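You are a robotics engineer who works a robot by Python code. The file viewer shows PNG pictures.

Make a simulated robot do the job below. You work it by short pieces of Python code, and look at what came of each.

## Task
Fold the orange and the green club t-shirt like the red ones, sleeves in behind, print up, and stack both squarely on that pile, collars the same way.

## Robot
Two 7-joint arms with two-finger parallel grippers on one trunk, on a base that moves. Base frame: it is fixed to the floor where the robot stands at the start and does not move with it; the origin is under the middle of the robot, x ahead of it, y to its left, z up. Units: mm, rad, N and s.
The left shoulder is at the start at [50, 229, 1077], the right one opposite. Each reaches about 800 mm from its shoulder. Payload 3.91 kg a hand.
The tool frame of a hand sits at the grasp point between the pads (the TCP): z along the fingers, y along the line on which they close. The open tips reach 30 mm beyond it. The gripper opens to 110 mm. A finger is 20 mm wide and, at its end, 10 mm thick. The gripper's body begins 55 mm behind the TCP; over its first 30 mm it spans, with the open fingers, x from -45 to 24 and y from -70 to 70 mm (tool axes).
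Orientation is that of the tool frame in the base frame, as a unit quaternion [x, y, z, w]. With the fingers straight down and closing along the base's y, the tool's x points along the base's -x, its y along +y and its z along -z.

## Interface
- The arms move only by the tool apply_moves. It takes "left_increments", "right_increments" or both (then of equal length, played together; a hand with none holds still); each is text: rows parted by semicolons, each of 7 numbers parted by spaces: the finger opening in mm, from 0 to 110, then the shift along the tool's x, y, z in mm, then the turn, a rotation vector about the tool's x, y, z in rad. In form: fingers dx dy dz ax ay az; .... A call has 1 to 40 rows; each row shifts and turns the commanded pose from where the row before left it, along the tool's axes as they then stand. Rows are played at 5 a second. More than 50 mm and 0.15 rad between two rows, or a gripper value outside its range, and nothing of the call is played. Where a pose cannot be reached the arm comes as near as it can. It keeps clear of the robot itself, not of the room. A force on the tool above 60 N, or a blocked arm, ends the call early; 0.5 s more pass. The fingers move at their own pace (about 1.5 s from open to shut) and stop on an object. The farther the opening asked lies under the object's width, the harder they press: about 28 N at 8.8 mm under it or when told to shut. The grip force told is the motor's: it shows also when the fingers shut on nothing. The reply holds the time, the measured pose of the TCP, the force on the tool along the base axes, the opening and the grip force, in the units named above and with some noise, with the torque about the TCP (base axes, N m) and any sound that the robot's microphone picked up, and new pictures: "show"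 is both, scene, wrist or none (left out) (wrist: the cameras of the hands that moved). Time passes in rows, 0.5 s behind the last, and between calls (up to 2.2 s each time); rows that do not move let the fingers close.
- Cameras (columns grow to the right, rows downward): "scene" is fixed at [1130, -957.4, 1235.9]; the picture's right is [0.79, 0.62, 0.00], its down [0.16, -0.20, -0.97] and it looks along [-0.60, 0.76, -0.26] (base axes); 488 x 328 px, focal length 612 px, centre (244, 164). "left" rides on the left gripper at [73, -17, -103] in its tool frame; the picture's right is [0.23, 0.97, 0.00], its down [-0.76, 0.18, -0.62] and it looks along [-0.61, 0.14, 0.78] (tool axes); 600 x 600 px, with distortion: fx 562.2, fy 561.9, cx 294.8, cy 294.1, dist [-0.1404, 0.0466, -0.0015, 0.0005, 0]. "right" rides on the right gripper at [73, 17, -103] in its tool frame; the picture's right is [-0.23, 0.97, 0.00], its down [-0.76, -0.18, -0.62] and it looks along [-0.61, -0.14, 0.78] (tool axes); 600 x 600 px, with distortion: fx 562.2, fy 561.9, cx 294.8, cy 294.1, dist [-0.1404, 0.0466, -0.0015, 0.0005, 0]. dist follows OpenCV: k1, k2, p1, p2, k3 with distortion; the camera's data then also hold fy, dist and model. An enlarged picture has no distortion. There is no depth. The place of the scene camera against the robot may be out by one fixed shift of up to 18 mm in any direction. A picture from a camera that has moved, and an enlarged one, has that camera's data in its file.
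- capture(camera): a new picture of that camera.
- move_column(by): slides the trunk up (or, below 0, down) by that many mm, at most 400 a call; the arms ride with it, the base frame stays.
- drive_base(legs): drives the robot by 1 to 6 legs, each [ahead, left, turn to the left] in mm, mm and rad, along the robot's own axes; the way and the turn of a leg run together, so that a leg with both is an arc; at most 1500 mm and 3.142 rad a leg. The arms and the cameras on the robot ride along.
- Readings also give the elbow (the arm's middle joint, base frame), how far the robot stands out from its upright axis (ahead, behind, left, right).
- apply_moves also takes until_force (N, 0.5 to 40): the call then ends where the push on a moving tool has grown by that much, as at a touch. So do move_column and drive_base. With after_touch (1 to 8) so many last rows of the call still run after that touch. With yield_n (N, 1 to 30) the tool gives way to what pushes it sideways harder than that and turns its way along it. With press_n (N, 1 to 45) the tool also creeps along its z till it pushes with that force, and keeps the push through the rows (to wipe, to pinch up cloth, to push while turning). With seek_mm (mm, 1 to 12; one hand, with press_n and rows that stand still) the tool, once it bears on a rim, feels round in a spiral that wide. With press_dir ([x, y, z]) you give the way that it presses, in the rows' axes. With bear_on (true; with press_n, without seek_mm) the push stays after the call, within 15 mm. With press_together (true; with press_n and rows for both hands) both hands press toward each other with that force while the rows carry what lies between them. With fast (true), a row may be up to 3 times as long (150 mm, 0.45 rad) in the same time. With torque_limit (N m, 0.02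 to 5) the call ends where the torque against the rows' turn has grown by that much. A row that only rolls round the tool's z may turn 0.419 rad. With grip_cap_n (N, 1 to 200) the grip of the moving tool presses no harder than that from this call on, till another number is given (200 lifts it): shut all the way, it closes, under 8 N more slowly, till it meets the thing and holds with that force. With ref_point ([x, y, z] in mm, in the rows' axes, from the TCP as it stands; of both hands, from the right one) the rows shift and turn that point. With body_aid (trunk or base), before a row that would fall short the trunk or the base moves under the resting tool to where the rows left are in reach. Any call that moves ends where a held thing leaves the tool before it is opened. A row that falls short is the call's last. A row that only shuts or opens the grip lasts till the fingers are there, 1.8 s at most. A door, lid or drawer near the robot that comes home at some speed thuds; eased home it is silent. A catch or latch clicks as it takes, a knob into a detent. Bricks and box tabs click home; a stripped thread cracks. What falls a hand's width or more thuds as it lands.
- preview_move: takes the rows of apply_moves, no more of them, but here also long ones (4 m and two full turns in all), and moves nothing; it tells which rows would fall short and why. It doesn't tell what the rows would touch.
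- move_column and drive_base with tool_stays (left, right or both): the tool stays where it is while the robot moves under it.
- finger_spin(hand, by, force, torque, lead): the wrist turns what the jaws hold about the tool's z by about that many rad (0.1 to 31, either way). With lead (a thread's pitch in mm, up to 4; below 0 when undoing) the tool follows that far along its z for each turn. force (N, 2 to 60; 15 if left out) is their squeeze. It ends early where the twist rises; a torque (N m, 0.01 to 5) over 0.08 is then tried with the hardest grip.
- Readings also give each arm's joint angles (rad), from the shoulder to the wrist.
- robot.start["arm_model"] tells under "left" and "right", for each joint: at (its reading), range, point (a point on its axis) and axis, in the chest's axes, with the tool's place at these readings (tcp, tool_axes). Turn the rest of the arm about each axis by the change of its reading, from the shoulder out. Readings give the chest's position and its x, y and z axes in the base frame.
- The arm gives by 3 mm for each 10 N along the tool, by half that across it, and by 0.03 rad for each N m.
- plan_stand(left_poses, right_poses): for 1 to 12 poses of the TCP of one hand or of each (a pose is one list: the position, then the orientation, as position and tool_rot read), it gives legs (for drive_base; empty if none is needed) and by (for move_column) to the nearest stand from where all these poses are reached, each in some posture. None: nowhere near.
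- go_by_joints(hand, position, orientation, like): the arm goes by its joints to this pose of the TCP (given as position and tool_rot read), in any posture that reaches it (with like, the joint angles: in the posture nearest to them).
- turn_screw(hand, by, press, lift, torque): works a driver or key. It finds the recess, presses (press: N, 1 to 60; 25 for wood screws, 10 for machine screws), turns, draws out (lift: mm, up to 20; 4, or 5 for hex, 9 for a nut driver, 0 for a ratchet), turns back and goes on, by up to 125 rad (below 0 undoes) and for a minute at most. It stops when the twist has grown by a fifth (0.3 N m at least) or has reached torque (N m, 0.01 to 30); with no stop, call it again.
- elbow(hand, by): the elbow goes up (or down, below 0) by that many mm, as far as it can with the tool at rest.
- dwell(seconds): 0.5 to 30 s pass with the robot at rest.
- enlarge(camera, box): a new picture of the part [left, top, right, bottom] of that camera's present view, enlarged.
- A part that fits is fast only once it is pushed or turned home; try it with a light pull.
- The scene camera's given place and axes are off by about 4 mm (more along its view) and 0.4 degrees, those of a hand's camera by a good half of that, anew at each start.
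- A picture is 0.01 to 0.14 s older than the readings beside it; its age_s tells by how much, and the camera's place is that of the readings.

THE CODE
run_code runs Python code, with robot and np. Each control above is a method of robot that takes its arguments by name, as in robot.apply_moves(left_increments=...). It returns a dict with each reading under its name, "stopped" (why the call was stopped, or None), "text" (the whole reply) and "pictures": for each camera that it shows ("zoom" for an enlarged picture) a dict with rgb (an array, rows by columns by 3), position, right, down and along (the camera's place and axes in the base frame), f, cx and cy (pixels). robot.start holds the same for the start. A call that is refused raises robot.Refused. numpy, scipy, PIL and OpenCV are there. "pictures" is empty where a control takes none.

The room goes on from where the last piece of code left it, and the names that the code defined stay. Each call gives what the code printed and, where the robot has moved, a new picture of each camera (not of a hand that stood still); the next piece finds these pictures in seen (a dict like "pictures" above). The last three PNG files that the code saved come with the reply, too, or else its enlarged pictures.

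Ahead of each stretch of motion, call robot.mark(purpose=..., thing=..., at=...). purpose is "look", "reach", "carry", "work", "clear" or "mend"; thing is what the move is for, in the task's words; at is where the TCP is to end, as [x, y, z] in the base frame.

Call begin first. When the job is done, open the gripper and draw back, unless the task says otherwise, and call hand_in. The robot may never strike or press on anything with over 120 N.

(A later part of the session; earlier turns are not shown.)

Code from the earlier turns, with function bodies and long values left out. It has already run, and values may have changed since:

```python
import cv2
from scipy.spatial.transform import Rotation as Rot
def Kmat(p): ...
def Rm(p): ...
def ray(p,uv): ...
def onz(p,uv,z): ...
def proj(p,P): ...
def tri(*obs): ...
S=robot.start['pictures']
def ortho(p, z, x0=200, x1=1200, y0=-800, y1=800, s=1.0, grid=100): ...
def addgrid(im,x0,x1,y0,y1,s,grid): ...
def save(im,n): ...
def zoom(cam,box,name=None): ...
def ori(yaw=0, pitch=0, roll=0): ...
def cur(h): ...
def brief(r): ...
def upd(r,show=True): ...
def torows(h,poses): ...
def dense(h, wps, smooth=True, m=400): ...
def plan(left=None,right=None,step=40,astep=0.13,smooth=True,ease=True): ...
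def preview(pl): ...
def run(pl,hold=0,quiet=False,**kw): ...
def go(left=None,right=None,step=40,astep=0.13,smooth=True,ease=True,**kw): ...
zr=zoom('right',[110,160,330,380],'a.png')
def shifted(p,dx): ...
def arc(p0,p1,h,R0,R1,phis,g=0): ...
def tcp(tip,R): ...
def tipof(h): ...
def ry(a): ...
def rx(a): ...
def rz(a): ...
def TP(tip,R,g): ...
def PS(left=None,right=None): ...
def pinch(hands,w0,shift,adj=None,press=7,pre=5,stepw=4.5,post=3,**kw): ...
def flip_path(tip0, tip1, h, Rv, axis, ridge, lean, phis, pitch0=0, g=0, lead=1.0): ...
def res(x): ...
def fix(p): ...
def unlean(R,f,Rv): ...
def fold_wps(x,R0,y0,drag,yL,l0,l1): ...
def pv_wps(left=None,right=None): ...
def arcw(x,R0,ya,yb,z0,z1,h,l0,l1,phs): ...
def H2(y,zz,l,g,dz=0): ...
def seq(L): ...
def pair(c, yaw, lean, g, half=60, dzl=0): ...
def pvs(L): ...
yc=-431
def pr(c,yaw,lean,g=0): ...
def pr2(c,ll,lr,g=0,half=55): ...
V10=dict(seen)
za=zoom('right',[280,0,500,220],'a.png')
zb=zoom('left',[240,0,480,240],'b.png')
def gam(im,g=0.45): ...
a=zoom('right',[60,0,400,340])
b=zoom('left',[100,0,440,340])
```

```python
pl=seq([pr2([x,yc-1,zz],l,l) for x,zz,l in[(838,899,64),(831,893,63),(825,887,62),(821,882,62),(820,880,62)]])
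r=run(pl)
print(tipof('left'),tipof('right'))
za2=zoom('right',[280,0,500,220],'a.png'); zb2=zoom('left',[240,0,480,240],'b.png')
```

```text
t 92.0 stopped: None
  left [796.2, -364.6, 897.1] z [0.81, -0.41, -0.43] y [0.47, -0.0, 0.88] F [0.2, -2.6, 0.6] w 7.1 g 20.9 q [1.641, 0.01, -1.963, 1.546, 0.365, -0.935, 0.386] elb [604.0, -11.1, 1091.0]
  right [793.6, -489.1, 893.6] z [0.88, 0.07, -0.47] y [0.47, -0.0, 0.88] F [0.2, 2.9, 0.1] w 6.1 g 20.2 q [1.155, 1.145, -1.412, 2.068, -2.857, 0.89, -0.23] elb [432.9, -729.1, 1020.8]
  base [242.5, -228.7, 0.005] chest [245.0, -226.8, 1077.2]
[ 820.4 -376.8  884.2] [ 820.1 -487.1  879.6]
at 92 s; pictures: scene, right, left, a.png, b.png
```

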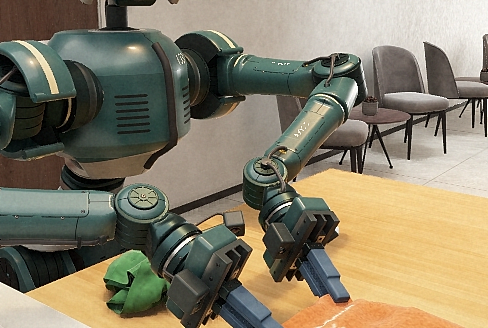

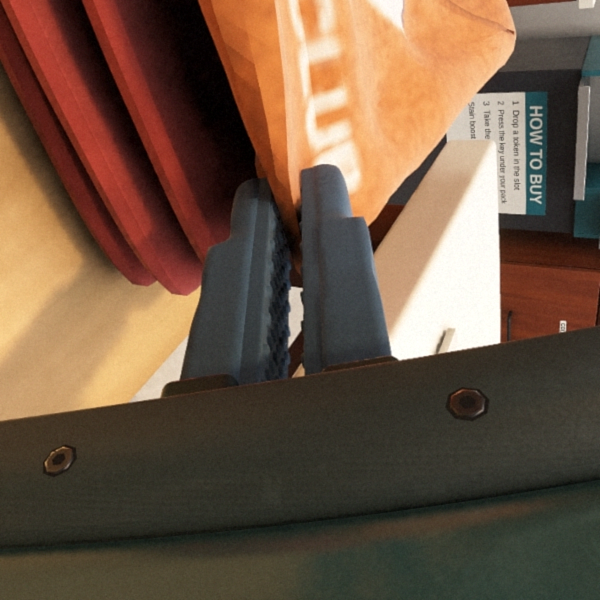

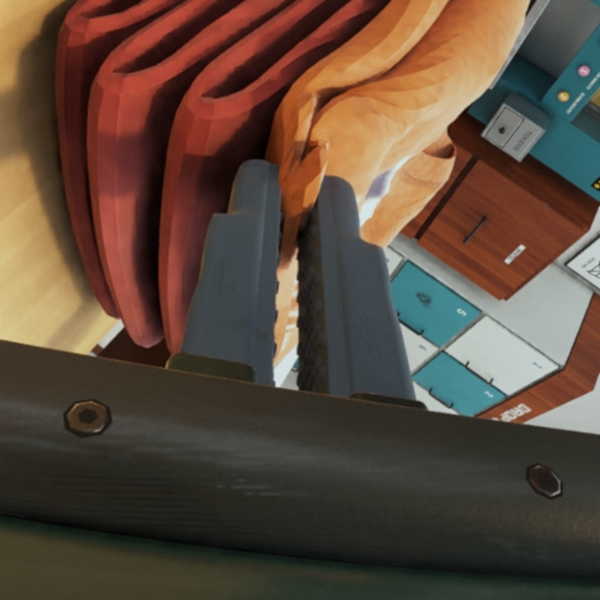

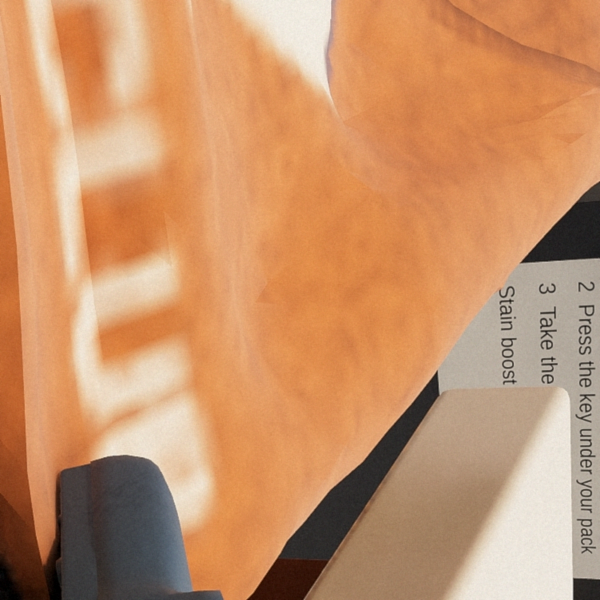

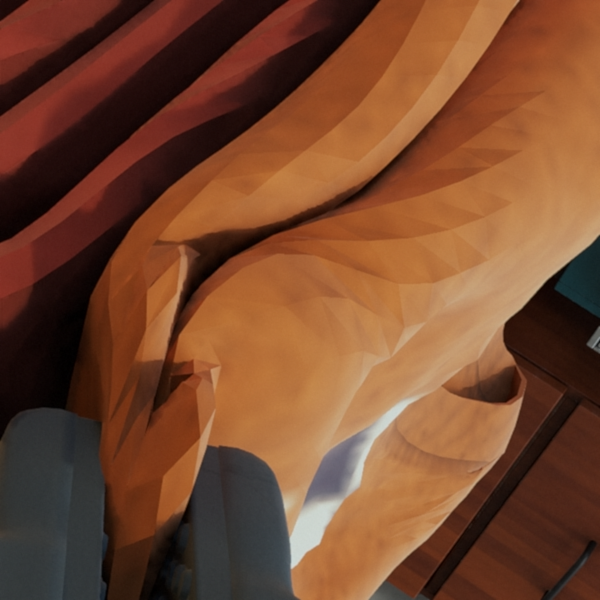

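```python
V11=dict(seen)
print(tri((V11['right'],(515,37)),(zb2,(488,466))),tri((V11['right'],(515,37)),(zb2,(524,385))))
print('same point over the pull, right cam',tri((za,(466,138)),(V11['right'],(515,37))))
print('left cam',tri((zb,(418,350)),(zb2,(524,385))))
a=zoom('left',[200,0,560,280]); save(np.rot90(a['rgb']),'a.png')
a=zoom('right',[300,0,560,260]); save(np.rot90(a['rgb']),'b.png')
```

```text
(array([ 966. , -483.3,  912.9]), [2.3, 2.3]) (array([1004.2, -491.6,  907.4]), [3.9, 3.9])
same point over the pull, right cam (array([1103.1, -513.4,  885.4]), [2.4, 2.4])
left cam (array([1102.8, -569.1,  909.5]), [4.1, 4.1])
at 92 s; pictures: a.png, b.png
```

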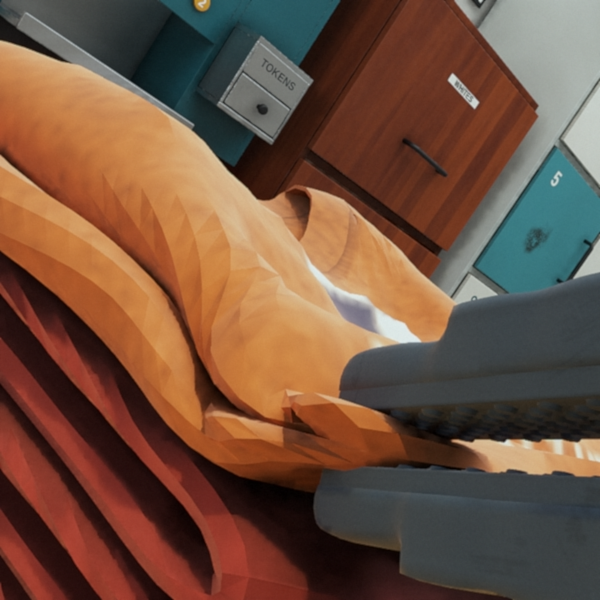

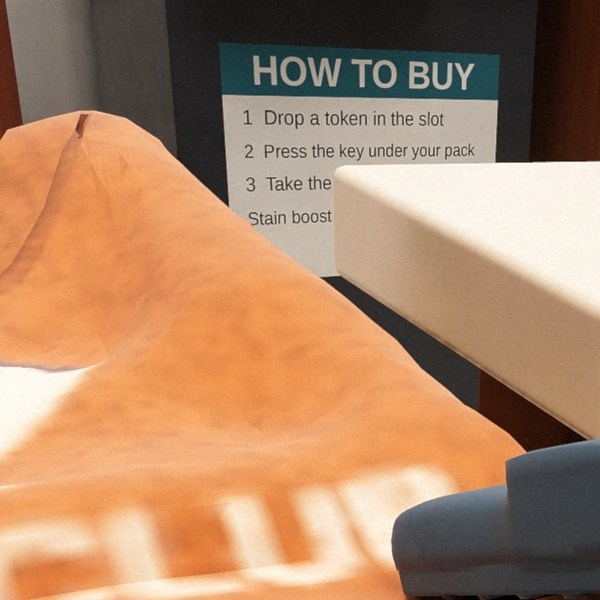

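```python
robot.mark(purpose='clear',thing='the orange t-shirt on the pile',at=[700,-420,1090])
pL,RL=cur('left'); pR,RR=cur('right')
def back(p,R,d,g,dz=0): return (p-d*R.as_matrix()[:,2]+[0,0,dz],R,g)
r=run({'left':[back(pL,RL,0,14,1),back(pL,RL,0,24,2),back(pL,RL,3,24,2),back(pL,RL,14,24,2),back(pL,RL,30,24,3)],'right':[back(pR,RR,0,14,1),back(pR,RR,0,24,2),back(pR,RR,3,24,2),back(pR,RR,14,24,2),back(pR,RR,30,24,3)]},quiet=True)
pl=plan(left=[TP([775,-340,935],ry(-52)*ori(-90,20),40),TP([800,-250,1010],ry(-22)*ori(-90,8),90)],right=[TP([765,-480,935],ry(-52)*ori(-90,-2),40),TP([740,-440,1060],ori(-20,6),100)],step=35)
pv=preview(pl)
if 'every row' in pv['text']: r=run(pl)
```

```text
14 rows; every row is in reach
t 97.0 stopped: None
  left [788.1, -245.6, 1037.6] z [0.37, -0.14, -0.92] y [0.93, -0.0, 0.37] F [0.0, 0.1, 0.0] w 90.7 g 0.0 q [1.95, 0.204, -1.67, 1.372, 1.646, -1.339, -0.421] elb [580.0, 47.0, 1188.9]
  right [736.6, -439.9, 1090.0] z [0.1, -0.03, -0.99] y [0.34, 0.94, 0.0] F [-0.1, -0.2, 0.0] w 100.9 g 0.1 q [1.934, 0.705, -1.449, 1.531, -1.396, 1.894, -1.925] elb [529.0, -640.0, 1167.9]
  base [242.5, -228.6, 0.005] chest [245.0, -226.8, 1077.0]
at 97 s; pictures: scene, right, left
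```

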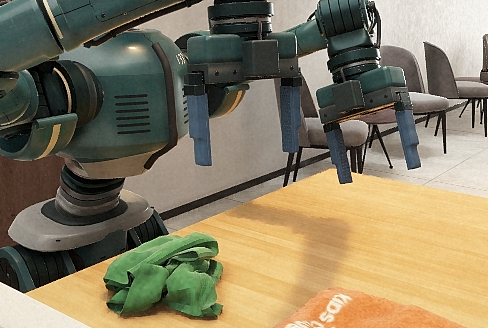

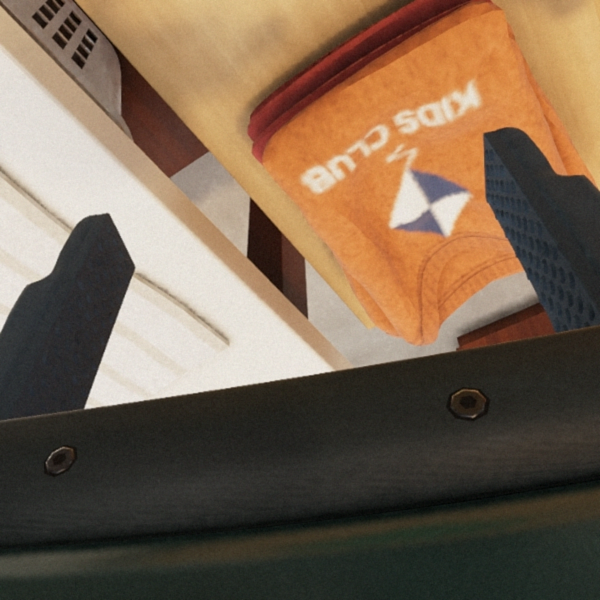

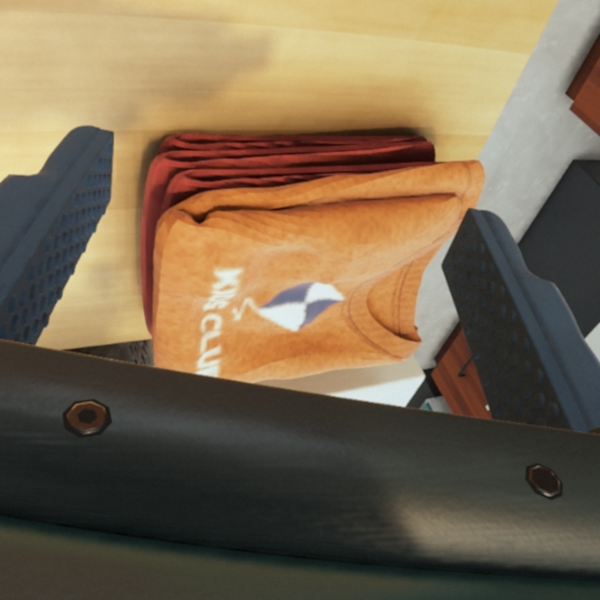

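```python
V12=dict(seen)
za=zoom('left',[130,60,500,430]); save(np.flipud(np.fliplr(za['rgb'])),'a.png')
zb=zoom('right',[230,0,600,370])
save(np.hstack([ortho(zb,885,750,1100,-600,-280,2,50),ortho(za,885,750,1100,-600,-280,2,50)]),'b.png')
print('kite',tri((V12['right'],(431,205)),(V12['left'],(305,303))))
print('collar pt',tri((V12['right'],(421,345)),(V12['left'],(421,343))))
print('K',tri((V12['right'],(474,82)),(V12['left'],(216,271))))
print('near left corner',tri((V12['right'],(500,10)),(V12['left'],(170,215))))
print('hem left corner',[onz(V12['left'],(482,163),zz) for zz in(860,870,880)],'red far-left',[onz(V12['left'],(434,145),zz) for zz in(810,830)])
```

```text
kite (array([ 887.5, -429.5,  900.6]), [2.7, 2.7])
collar pt (array([1002.3, -488.4,  909.2]), [4.9, 4.9])
K (array([ 817.2, -377.3,  913. ]), [1.4, 1.4])
near left corner (array([ 795.1, -350.1,  897. ]), [0.5, 0.5])
hem left corner [array([1024.9, -347.9,  860. ]), array([1013.7, -340.5,  870. ]), array([1002.5, -333.1,  880. ])] red far-left [array([1021. , -367.2,  810. ]), array([1002.5, -353.6,  830. ])]
at 97 s; pictures: a.png, b.png
```

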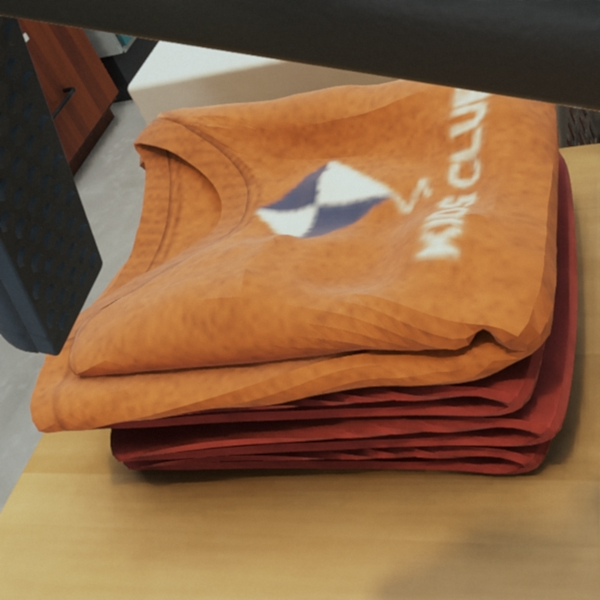

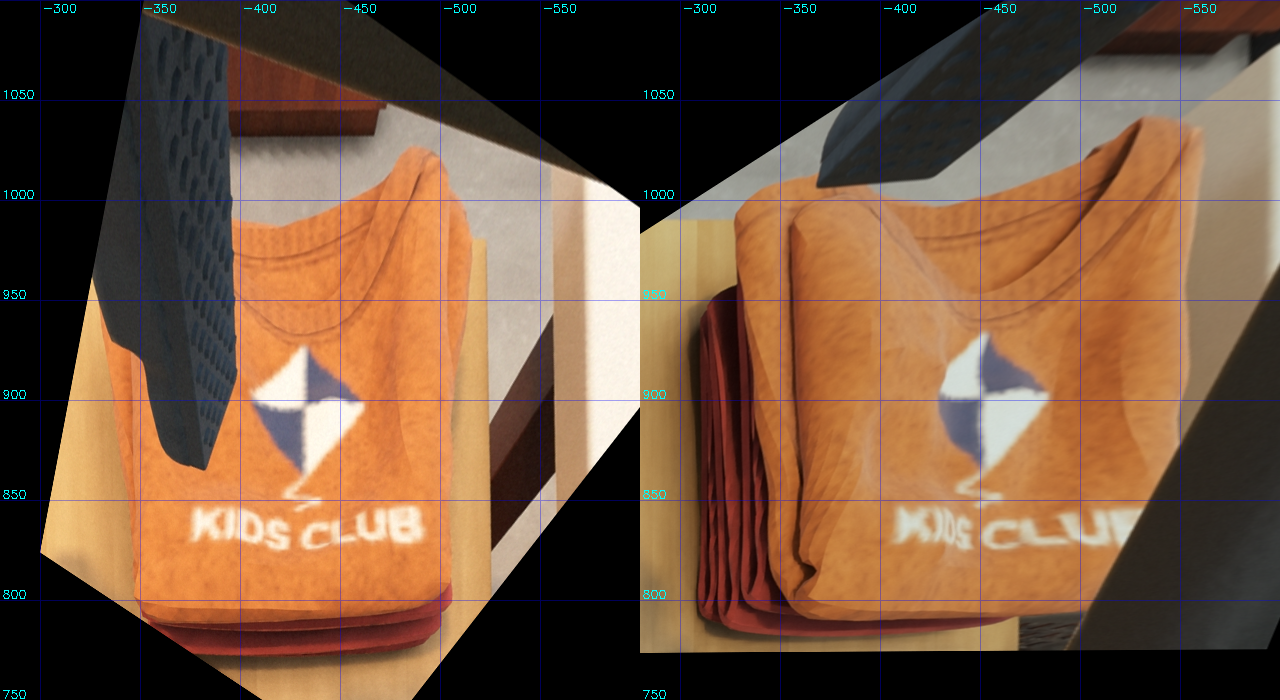

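```python
robot.mark(purpose='reach',thing='the green t-shirt',at=[500,-370,1060])
r=upd(robot.drive_base(legs=[[-150,0,0]]),False)
pl=plan(left=[TP([540,-215,1010],ori(-90,-8),110)],right=[TP([500,-400,1030],ori(0,-16),110)],step=35)
pv=preview(pl)
```

```text
6 rows; every row is in reach
at 99 s; pictures: scene, right, left
```

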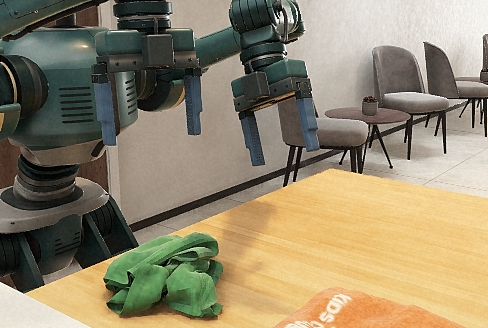

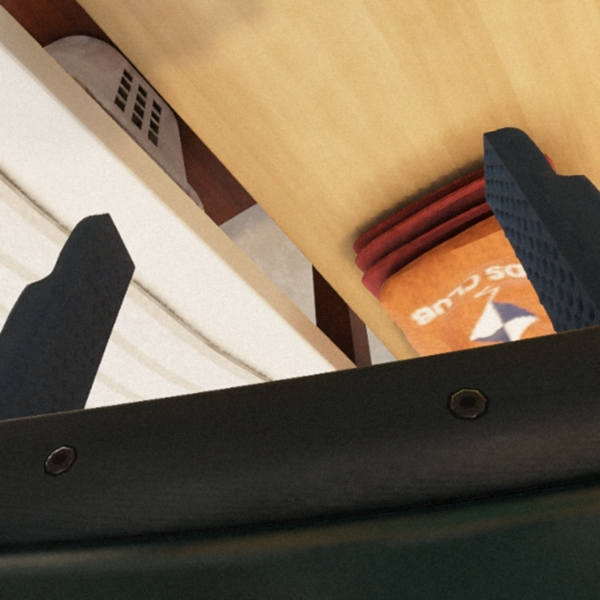

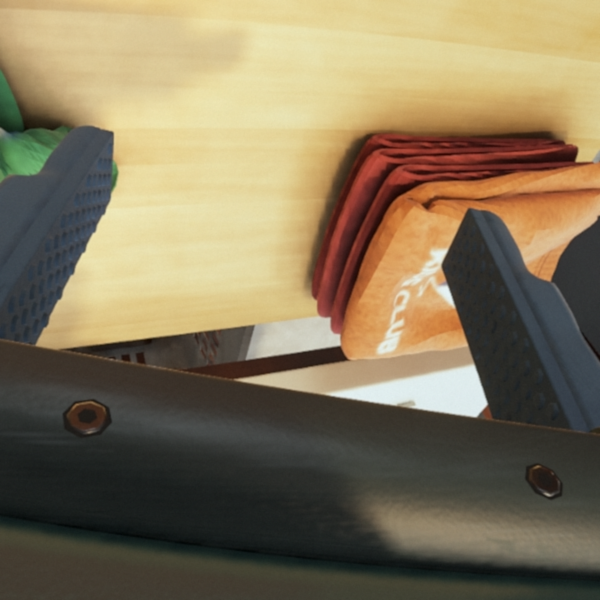

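```python
CAM={}
for h in('left','right'):
    p=S[h]; P0=np.array(robot.start[h+'_position']);R0=Rot.from_quat(robot.start[h+'_tool_rot'])
    CAM[h]={'position':R0.inv().apply(p['position']-P0),**{k:R0.inv().apply(p[k]) for k in('right','down','along')}}
def camat(h,P,R):
    q={k:v for k,v in S[h].items() if k!='rgb'}; q['position']=np.array(P)+R.apply(CAM[h]['position'])
    for k in('right','down','along'): q[k]=R.apply(CAM[h][k])
    return q
heap=[[515,-345,830],[410,-340,810],[630,-380,810],[500,-240,810],[480,-455,810]]
wl=TP([495,-215,1030],ori(-90,-2),110); wr=TP([470,-385,1050],ori(0,-18),110)
print(proj(camat('left',*wl[:2]),heap)); print(proj(camat('right',*wr[:2]),heap))
pl=plan(left=[wl],right=[wr],step=35)
pv=preview(pl)
```

```text
[[277.9 238.3]
 [133.7 189.4]
 [411.2 290.5]
 [290.9  76.2]
 [209.2 329. ]]
[[393.4 189.5]
 [370.4  23.7]
 [369.  341.1]
 [540.7 133.1]
 [224.8 167.1]]
6 rows; every row is in reach
at 99 s; pictures: scene
```

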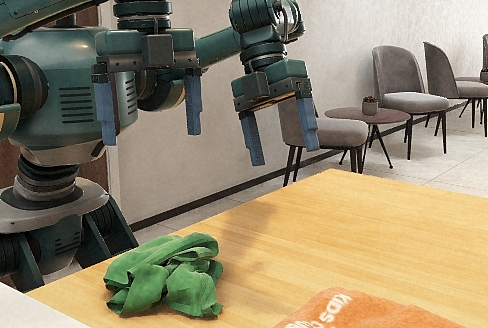

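```python
wl=TP([500,-190,1030],ori(-90,5),110); wr=TP([475,-345,1060],ori(0,-18),110)
print(proj(camat('left',*wl[:2]),heap)); print(proj(camat('right',*wr[:2]),heap))
pl=plan(left=[wl],right=[wr],step=35)
pv=preview(pl)
if 'every row' in pv['text']: r=run(pl)
ga=zoom('left',[110,20,470,380],'a.png'); gb=zoom('right',[120,0,480,360],'b.png'); gc=zoom('scene',[95,222,235,325],'c.png')
```

```text
[[271.7 223.8]
 [132.4 174.2]
 [402.3 270.7]
 [283.8  69.1]
 [208.1 301.9]]
[[332.1 191.2]
 [308.4  31. ]
 [316.8 338.4]
 [477.6 135.4]
 [172.9 170.2]]
6 rows; every row is in reach
t 100.9 stopped: None
  left [501.2, -187.7, 1060.1] z [-0.0, -0.09, -1.0] y [1.0, 0.0, -0.0] F [0.2, 0.1, 0.0] w 107.9 g 0.0 q [2.016, 0.421, -1.559, 1.709, 2.026, -1.618, -0.253] elb [409.0, 110.8, 1202.0]
  right [484.7, -344.8, 1088.6] z [-0.31, -0.0, -0.95] y [-0.0, 1.0, 0.0] F [0.0, -0.3, -0.1] w 109.9 g 0.1 q [2.115, 0.536, -1.693, 1.604, -0.813, 1.855, -2.005] elb [386.9, -597.0, 1217.3]
  base [94.5, -227.8, 0.002] chest [97.9, -227.5, 1075.9]
at 101 s; pictures: scene, right, left, a.png, b.png, c.png
```

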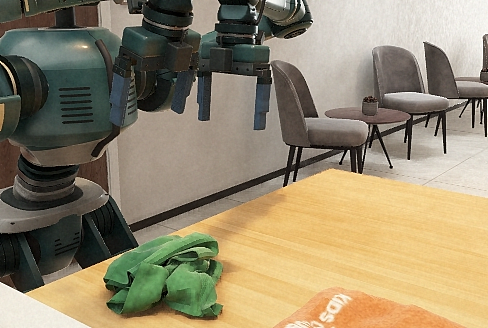

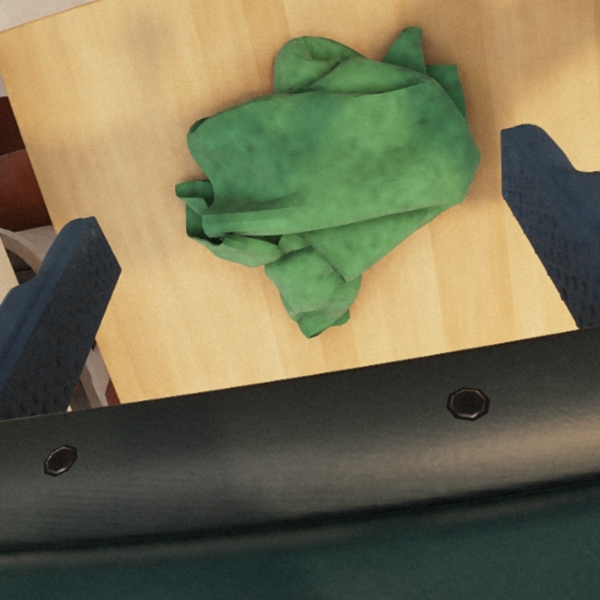

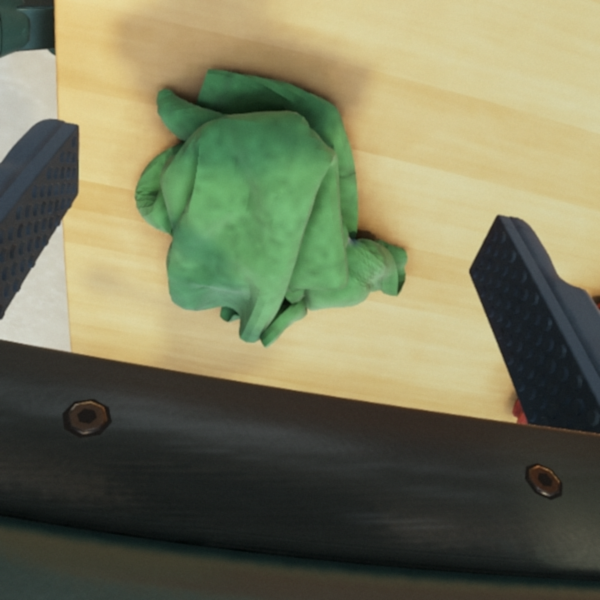

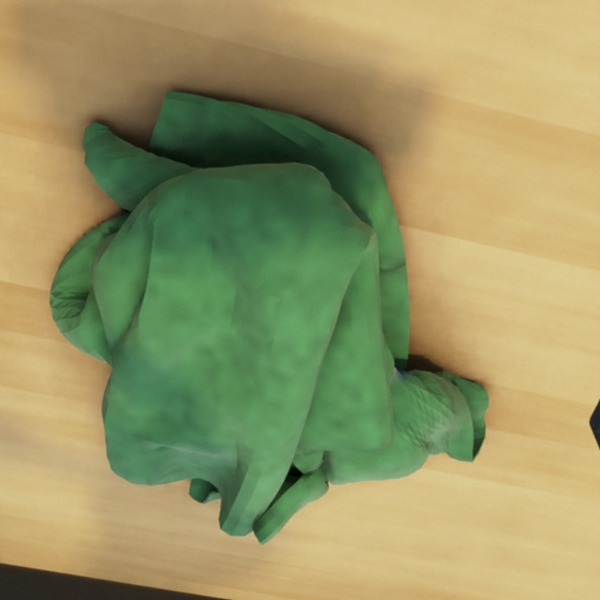

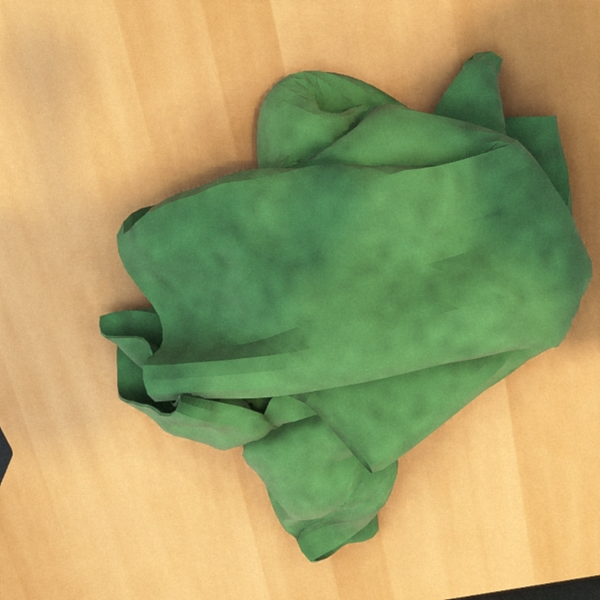

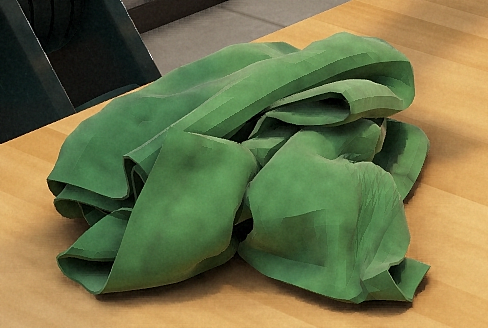

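```python
V13=dict(seen)
def up(im,f): return cv2.resize(im,None,fx=f,fy=f,interpolation=cv2.INTER_CUBIC)
g1=zoom('scene',[100,258,175,322]); g2=zoom('scene',[150,235,230,322])
save(np.hstack([up(gam(g1['rgb'],.7),1.6),up(gam(g2['rgb'],.7),1.6)]) if g1['rgb'].shape[0]==g2['rgb'].shape[0] else up(gam(g1['rgb'],.7),1.6),'a.png')
g3=zoom('right',[165,110,335,280]); g4=zoom('right',[240,200,390,350])
save(np.hstack([gam(g3['rgb'],.7),gam(g4['rgb'],.7)]),'b.png')
save(up(gam(S['right']['rgb'][150:380,20:260],.7),3.5),'c.png')
```

```text
at 101 s; pictures: a.png, b.png, c.png
```

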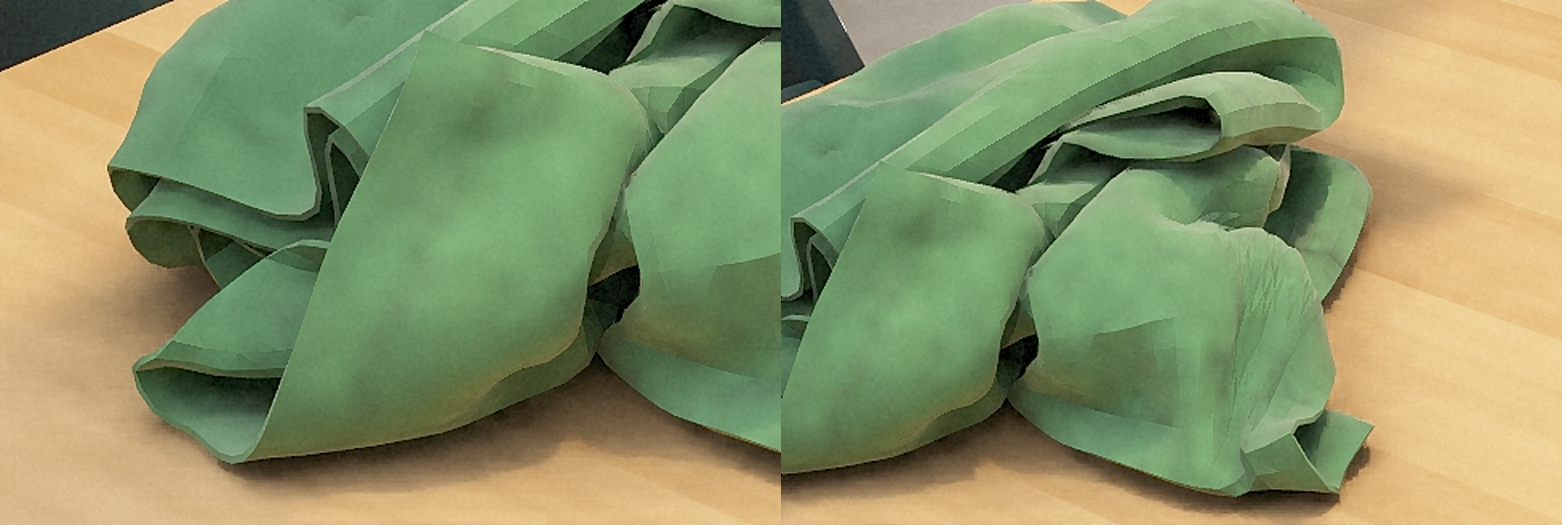

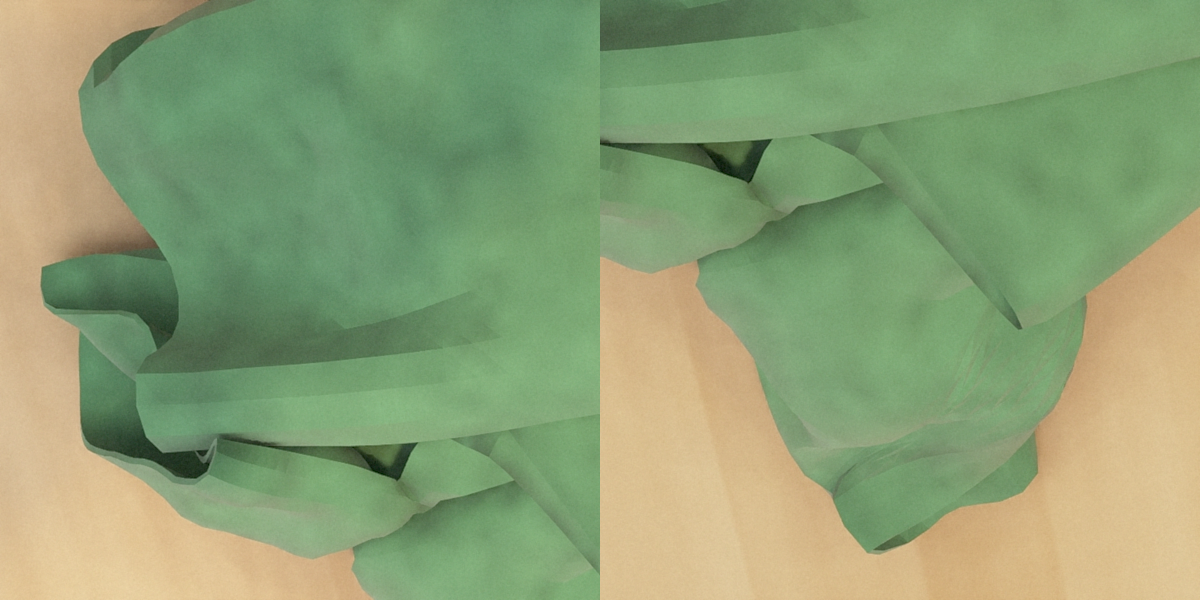

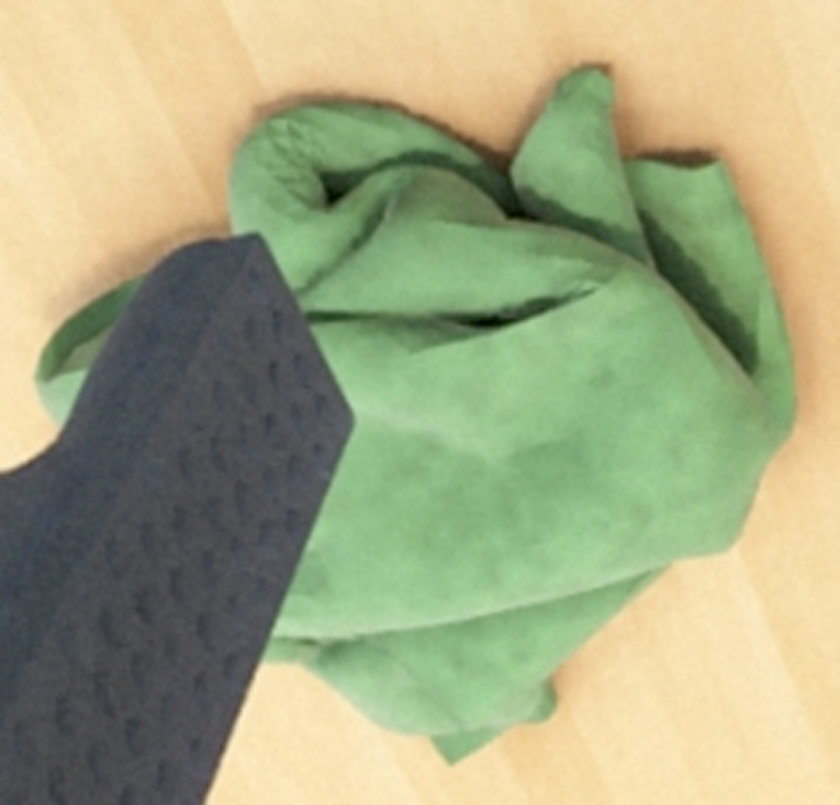

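```python
gcf=fix(gc)
print('corner',tri((gb,(373,472)),(ga,(391,445)),(gcf,(352,106))),tri((gb,(373,472)),(ga,(391,445))))
print('open edge inner',tri((gb,(310,403)),(ga,(300,452))),tri((gb,(310,403)),(gcf,(262,118))))
print('side edge',tri((gb,(545,350)),(ga,(378,255))),tri((gb,(545,350)),(gcf,(397,100))))
print('top roll',tri((gb,(558,345)),(ga,(375,233))))
print('flat corner',tri((gb,(556,116)),(ga,(167,91))))
print('nub',tri((gb,(487,52)),(ga,(95,123))))
print('far piece',tri((gb,(316,561)),(ga,(474,461))),tri((gb,(378,535)),(ga,(486,388))))
print('cone',tri((gb,(100,318)),(gcf,(57,258))),tri((gb,(120,398)),(gcf,(98,293))),tri((gb,(172,410)),(gcf,(168,131))))
save(np.hstack([ortho(gb,850,380,680,-500,-200,2,50),ortho(ga,850,380,680,-500,-200,2,50)]),'a.png')
```

```text
corner (array([ 570.7, -347.9,  870.5]), [4.0, 4.6, 3.0]) (array([ 566.8, -345. ,  879.8]), [2.5, 2.5])
open edge inner (array([ 533.9, -363.9,  874.5]), [0.4, 0.4]) (array([ 536.4, -366.5,  859.5]), [1.5, 1.5])
side edge (array([ 538.9, -271.4,  859.1]), [4.2, 4.2]) (array([ 537.5, -270.6,  837.3]), [3.8, 3.8])
top roll (array([ 537.6, -265.5,  854.6]), [2.8, 2.8])
flat corner (array([ 453.5, -248.8,  813.4]), [1.2, 1.2])
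nub (array([ 425.1, -271.5,  805.5]), [2.4, 2.4])
far piece (array([ 620.7, -380.7,  838.4]), [3.5, 3.5]) (array([ 619.9, -351.5,  818.7]), [1.8, 1.8])
cone (array([ 492.9, -455.6,  810.8]), [0.2, 0.2]) (array([ 529.5, -460.1,  808. ]), [2.4, 2.4]) (array([ 527.6, -418.6,  868.7]), [0.8, 0.8])
at 101 s; pictures: a.png
```

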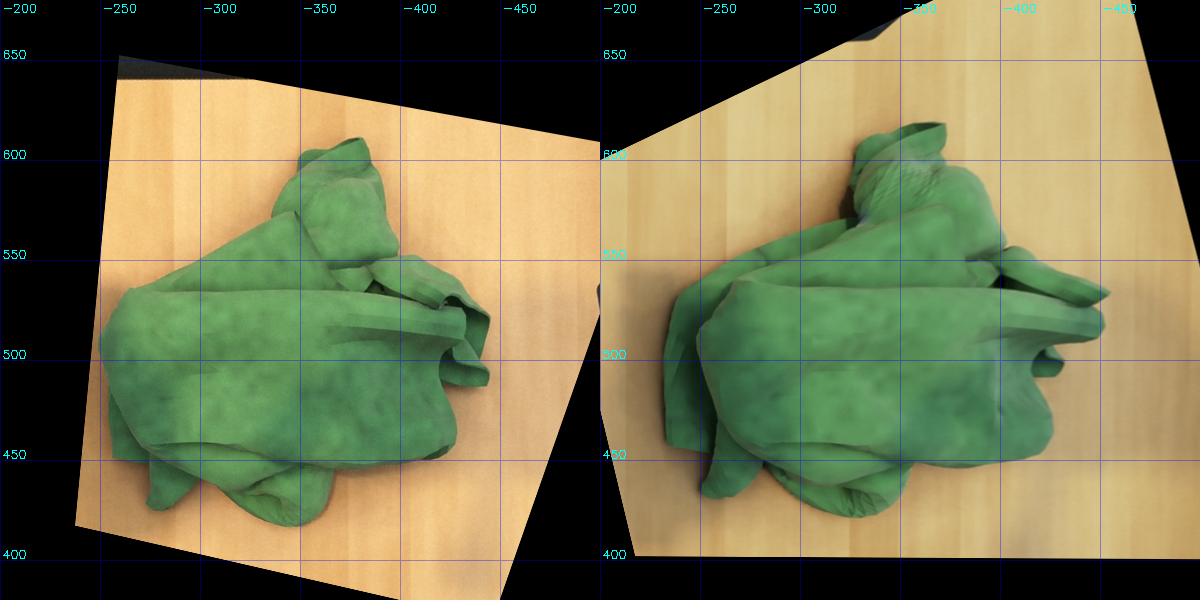

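```python
RC=ori(-90,-15)
robot.mark(purpose='reach',thing='a cuff of the green t-shirt',at=[498,-458,875])
pl=plan(right=[TP([492,-450,950],ori(-65,-16),50),TP([498,-458,880],RC,38),TP([498,-453,848],RC,38)],step=35)
pv=preview(pl)
if 'every row' in pv['text']: r=run(pl)
z=zoom('scene',[90,240,200,325],'a.png')
```

```text
15 rows; every row is in reach
t 104.3 stopped: None
  left [501.1, -187.8, 1059.9] z [-0.0, -0.09, -1.0] y [1.0, 0.0, -0.0] F [0.0, 0.1, 0.1] w 107.9 g 0.0 q [2.012, 0.421, -1.56, 1.712, 2.023, -1.614, -0.251] elb [409.0, 110.8, 1202.0]
  right [497.4, -460.9, 876.4] z [-0.0, 0.26, -0.97] y [1.0, -0.0, -0.0] F [-0.2, -0.2, -0.4] w 39.4 g 0.0 q [1.965, 1.098, -2.103, 2.037, -1.306, 1.14, -0.742] elb [297.8, -723.8, 1129.1]
  base [94.6, -227.8, 0.002] chest [97.8, -227.8, 1077.8]
at 104 s; pictures: scene, right, a.png
```

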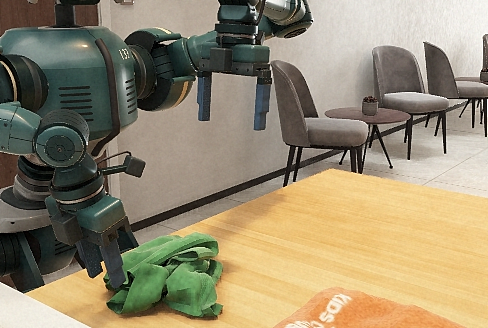

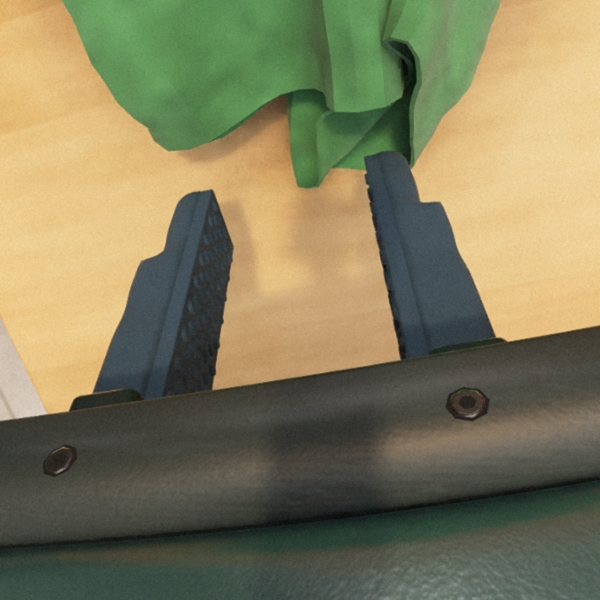

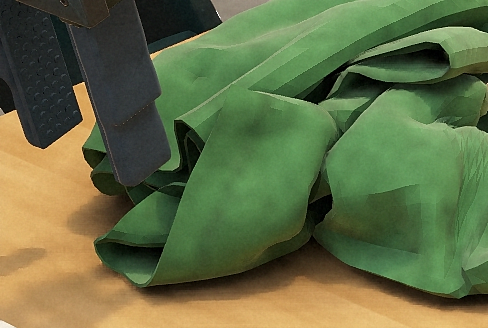

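```python
print(onz(seen['right'],(310,186),811),onz(seen['right'],(412,167),806),onz(seen['right'],(340,168),803))
go(right=[TP([499,-445,814],RC,36)],step=15,quiet=True)
r=pinch(['right'],36,{'right':[4,0,0]},adj={'right':[0,0,-4]},press=7,pre=4,post=2)
print(tipof('right'))
z=zoom('scene',[90,240,200,325],'a.png')
```

```text
[ 498.9 -457.6  811. ] [ 533.1 -459.2  806. ] [ 509.5 -455.3  803. ]
t 110.1 stopped: None
  left [500.4, -187.2, 1060.1] z [-0.0, -0.09, -1.0] y [1.0, 0.0, -0.0] F [0.2, 0.1, 0.1] w 107.9 g 0.0 q [2.012, 0.421, -1.559, 1.712, 2.025, -1.614, -0.251] elb [409.0, 110.9, 1202.9]
  right [504.3, -449.9, 833.2] z [0.0, 0.26, -0.97] y [1.0, -0.0, 0.0] F [0.1, -0.8, 8.1] w 2.8 g 27.5 q [1.852, 1.038, -2.121, 2.0, -1.388, 1.028, -0.717] elb [318.1, -714.1, 1115.1]
  base [94.5, -227.8, 0.002] chest [97.3, -227.5, 1077.8]
[ 504.4 -442.1  804.2]
at 110 s; pictures: scene, right, a.png
```

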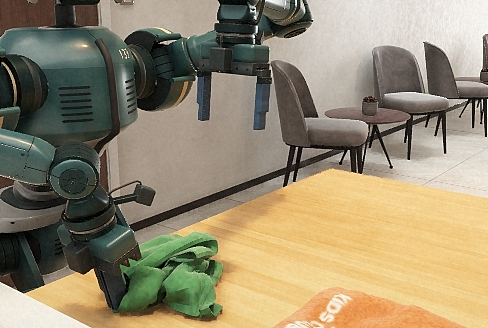

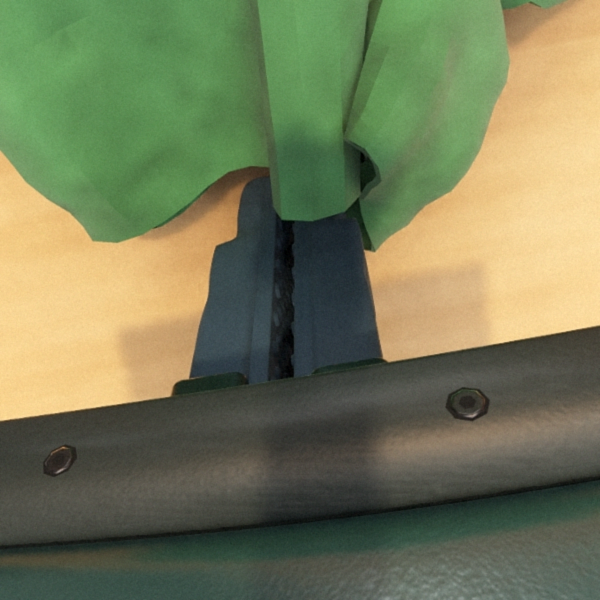

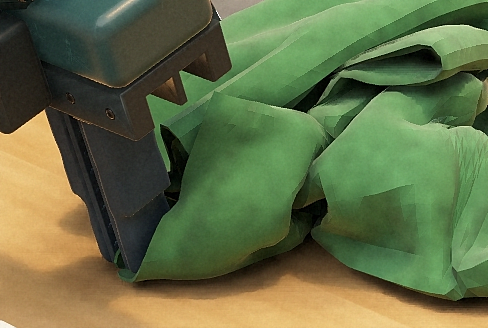

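```python
robot.mark(purpose='work',thing='lift the green t-shirt to shake it out',at=[560,-275,1385])
pl=plan(right=[TP([508,-442,900],ori(-90,-20),0),TP([530,-390,1130],ori(-90,-40),0),TP([560,-250,1370],ori(-90,-58),0)],
        left=[TP([510,-120,1040],ori(-90,12),100),TP([530,0,1050],ori(-90,28),90),TP([545,60,1050],ori(-90,40),90)],step=35)
pv=preview(pl)
if 'every row' in pv['text']: r=run(pl,hold=3)
```

```text
19 rows; every row is in reach
t 114.6 stopped: None
  left [545.2, 78.6, 1072.9] z [-0.0, -0.64, -0.77] y [1.0, -0.0, -0.0] F [0.0, 0.0, 0.0] w 90.1 g 0.2 q [1.782, 1.18, -1.396, 1.531, 2.283, -1.637, -1.058] elb [277.8, 280.8, 1109.0]
  right [559.4, -275.0, 1381.7] z [-0.0, 0.85, -0.53] y [1.0, 0.0, -0.0] F [-0.2, 0.0, -0.8] w 2.8 g 28.1 q [2.33, 0.36, -1.524, 0.796, -0.428, 1.555, -0.684] elb [364.0, -546.1, 1282.0]
  base [94.5, -227.8, 0.002] chest [97.8, -227.5, 1077.0]
at 115 s; pictures: scene, right, left
```

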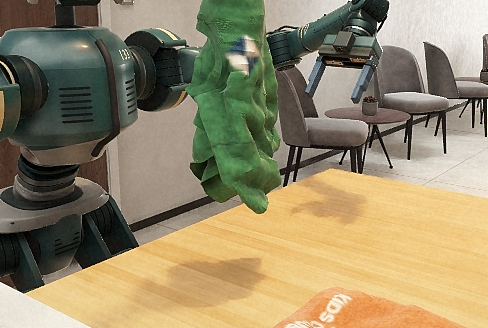

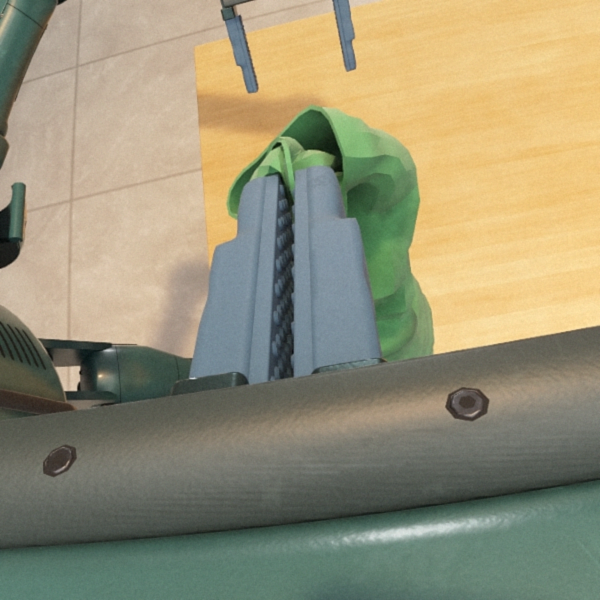

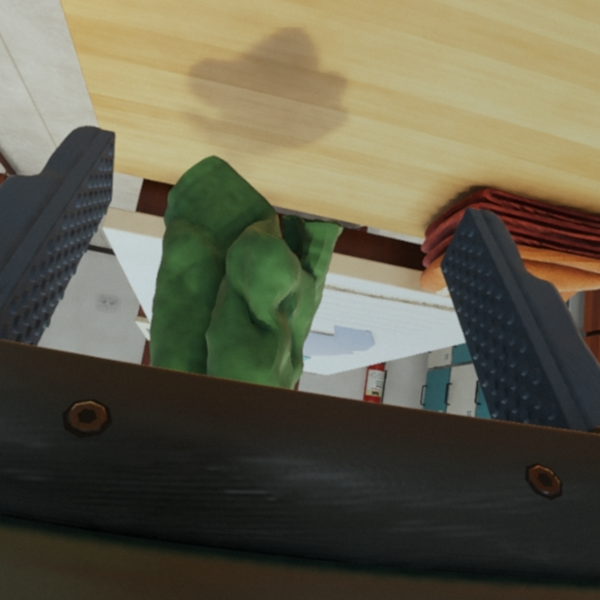

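```python
V14=dict(seen)
h1=zoom('scene',[150,0,320,114]); h2=zoom('scene',[150,105,320,219])
save(np.vstack([up(gam(h1['rgb'],.75),1.7),up(gam(h2['rgb'],.75),1.7)]),'a.png')
h3=zoom('left',[120,140,380,400]); save(up(np.rot90(gam(h3['rgb'],.6),2),1.4),'b.png')
h4=zoom('right',[200,90,460,350]); save(gam(h4['rgb'],.8),'c.png')
sf=fix(V14['scene'])
print(tri((sf,(261,212)),(V14['left'],(215,157))),tri((sf,(222,200)),(V14['left'],(341,226))),tri((sf,(279,182)),(V14['left'],(262,260))))
```

```text
(array([ 534.3, -185.8,  905.1]), [32.7, 32.7]) (array([ 616.7, -312.7,  935.8]), [27.1, 27.1]) (array([ 582.3, -202. ,  971.5]), [32.8, 32.8])
at 117 s; pictures: a.png, b.png, c.png
```

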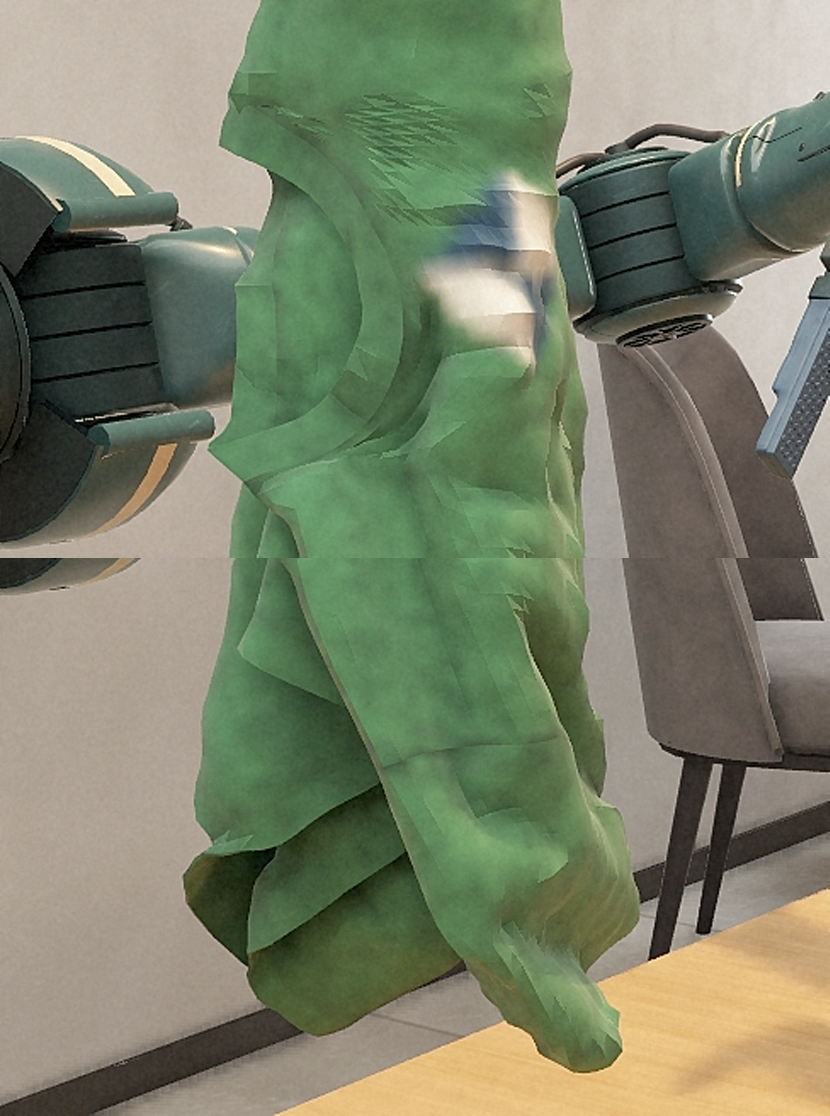

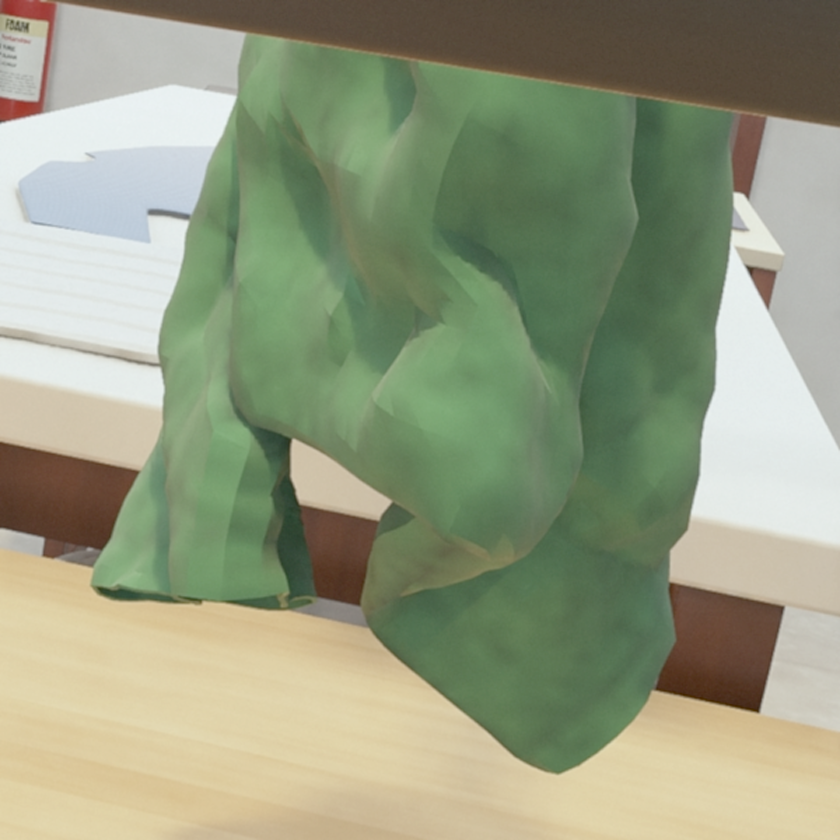

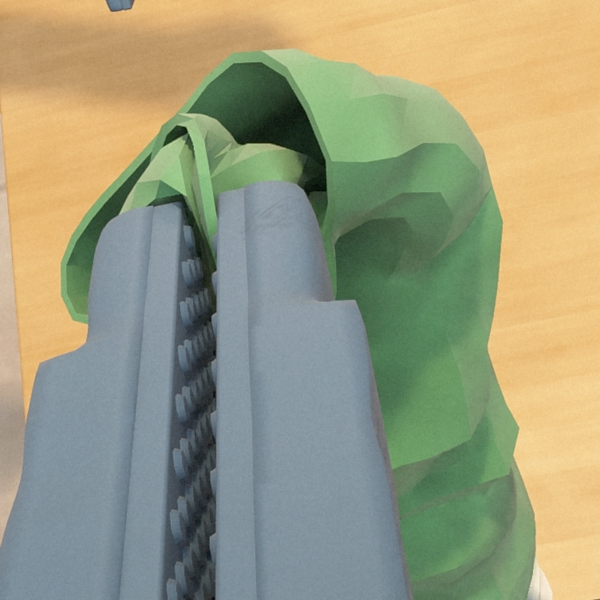

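```python
h2f=fix(h2)
def zs(u,v): return (u/1.7,(v-558)/1.7)
def zl(u,v): return (599-u/1.4,599-v/1.4)
print('hem corner',tri((h2f,zs(325,1033)),(h3,zl(557,772))))
print('hem left bulge',tri((h2f,zs(185,880)),(h3,zl(675,640))),tri((h2f,zs(185,880)),(h3,zl(365,615))))
for s_ in[(575,1072),(620,1045),(530,1045)]:
    print(s_,'cuff +x end',tri((h2f,zs(*s_)),(h3,zl(95,588))),' -x end',tri((h2f,zs(*s_)),(h3,zl(312,603))))
print('bulge',tri((h2f,zs(638,910)),(h3,zl(500,560))))
print(tipof('right'))
```

```text
hem corner (array([ 504.7, -232.8,  908.2]), [4.4, 4.4])
hem left bulge (array([ 473.1, -255.7,  951.5]), [7.4, 7.4]) (array([ 538.1, -294.8,  950.3]), [36.2, 36.2])
(575, 1072) cuff +x end (array([ 633.5, -259.8,  925.9]), [1.5, 1.5])  -x end (array([ 590.2, -234.4,  926.3]), [24.0, 24.0])
(620, 1045) cuff +x end (array([ 632.4, -240.6,  931.2]), [2.2, 2.2])  -x end (array([ 590.6, -214.6,  931.9]), [26.9, 26.9])
(530, 1045) cuff +x end (array([ 627.5, -263.3,  929.7]), [9.4, 9.4])  -x end (array([ 584., -239.,  930.]), [15.8, 15.8])
bulge (array([ 549.8, -151.5,  964.4]), [34.8, 34.8])
[ 559.3 -249.5 1365.8]
at 117 s; pictures: none, as the robot has not moved
```

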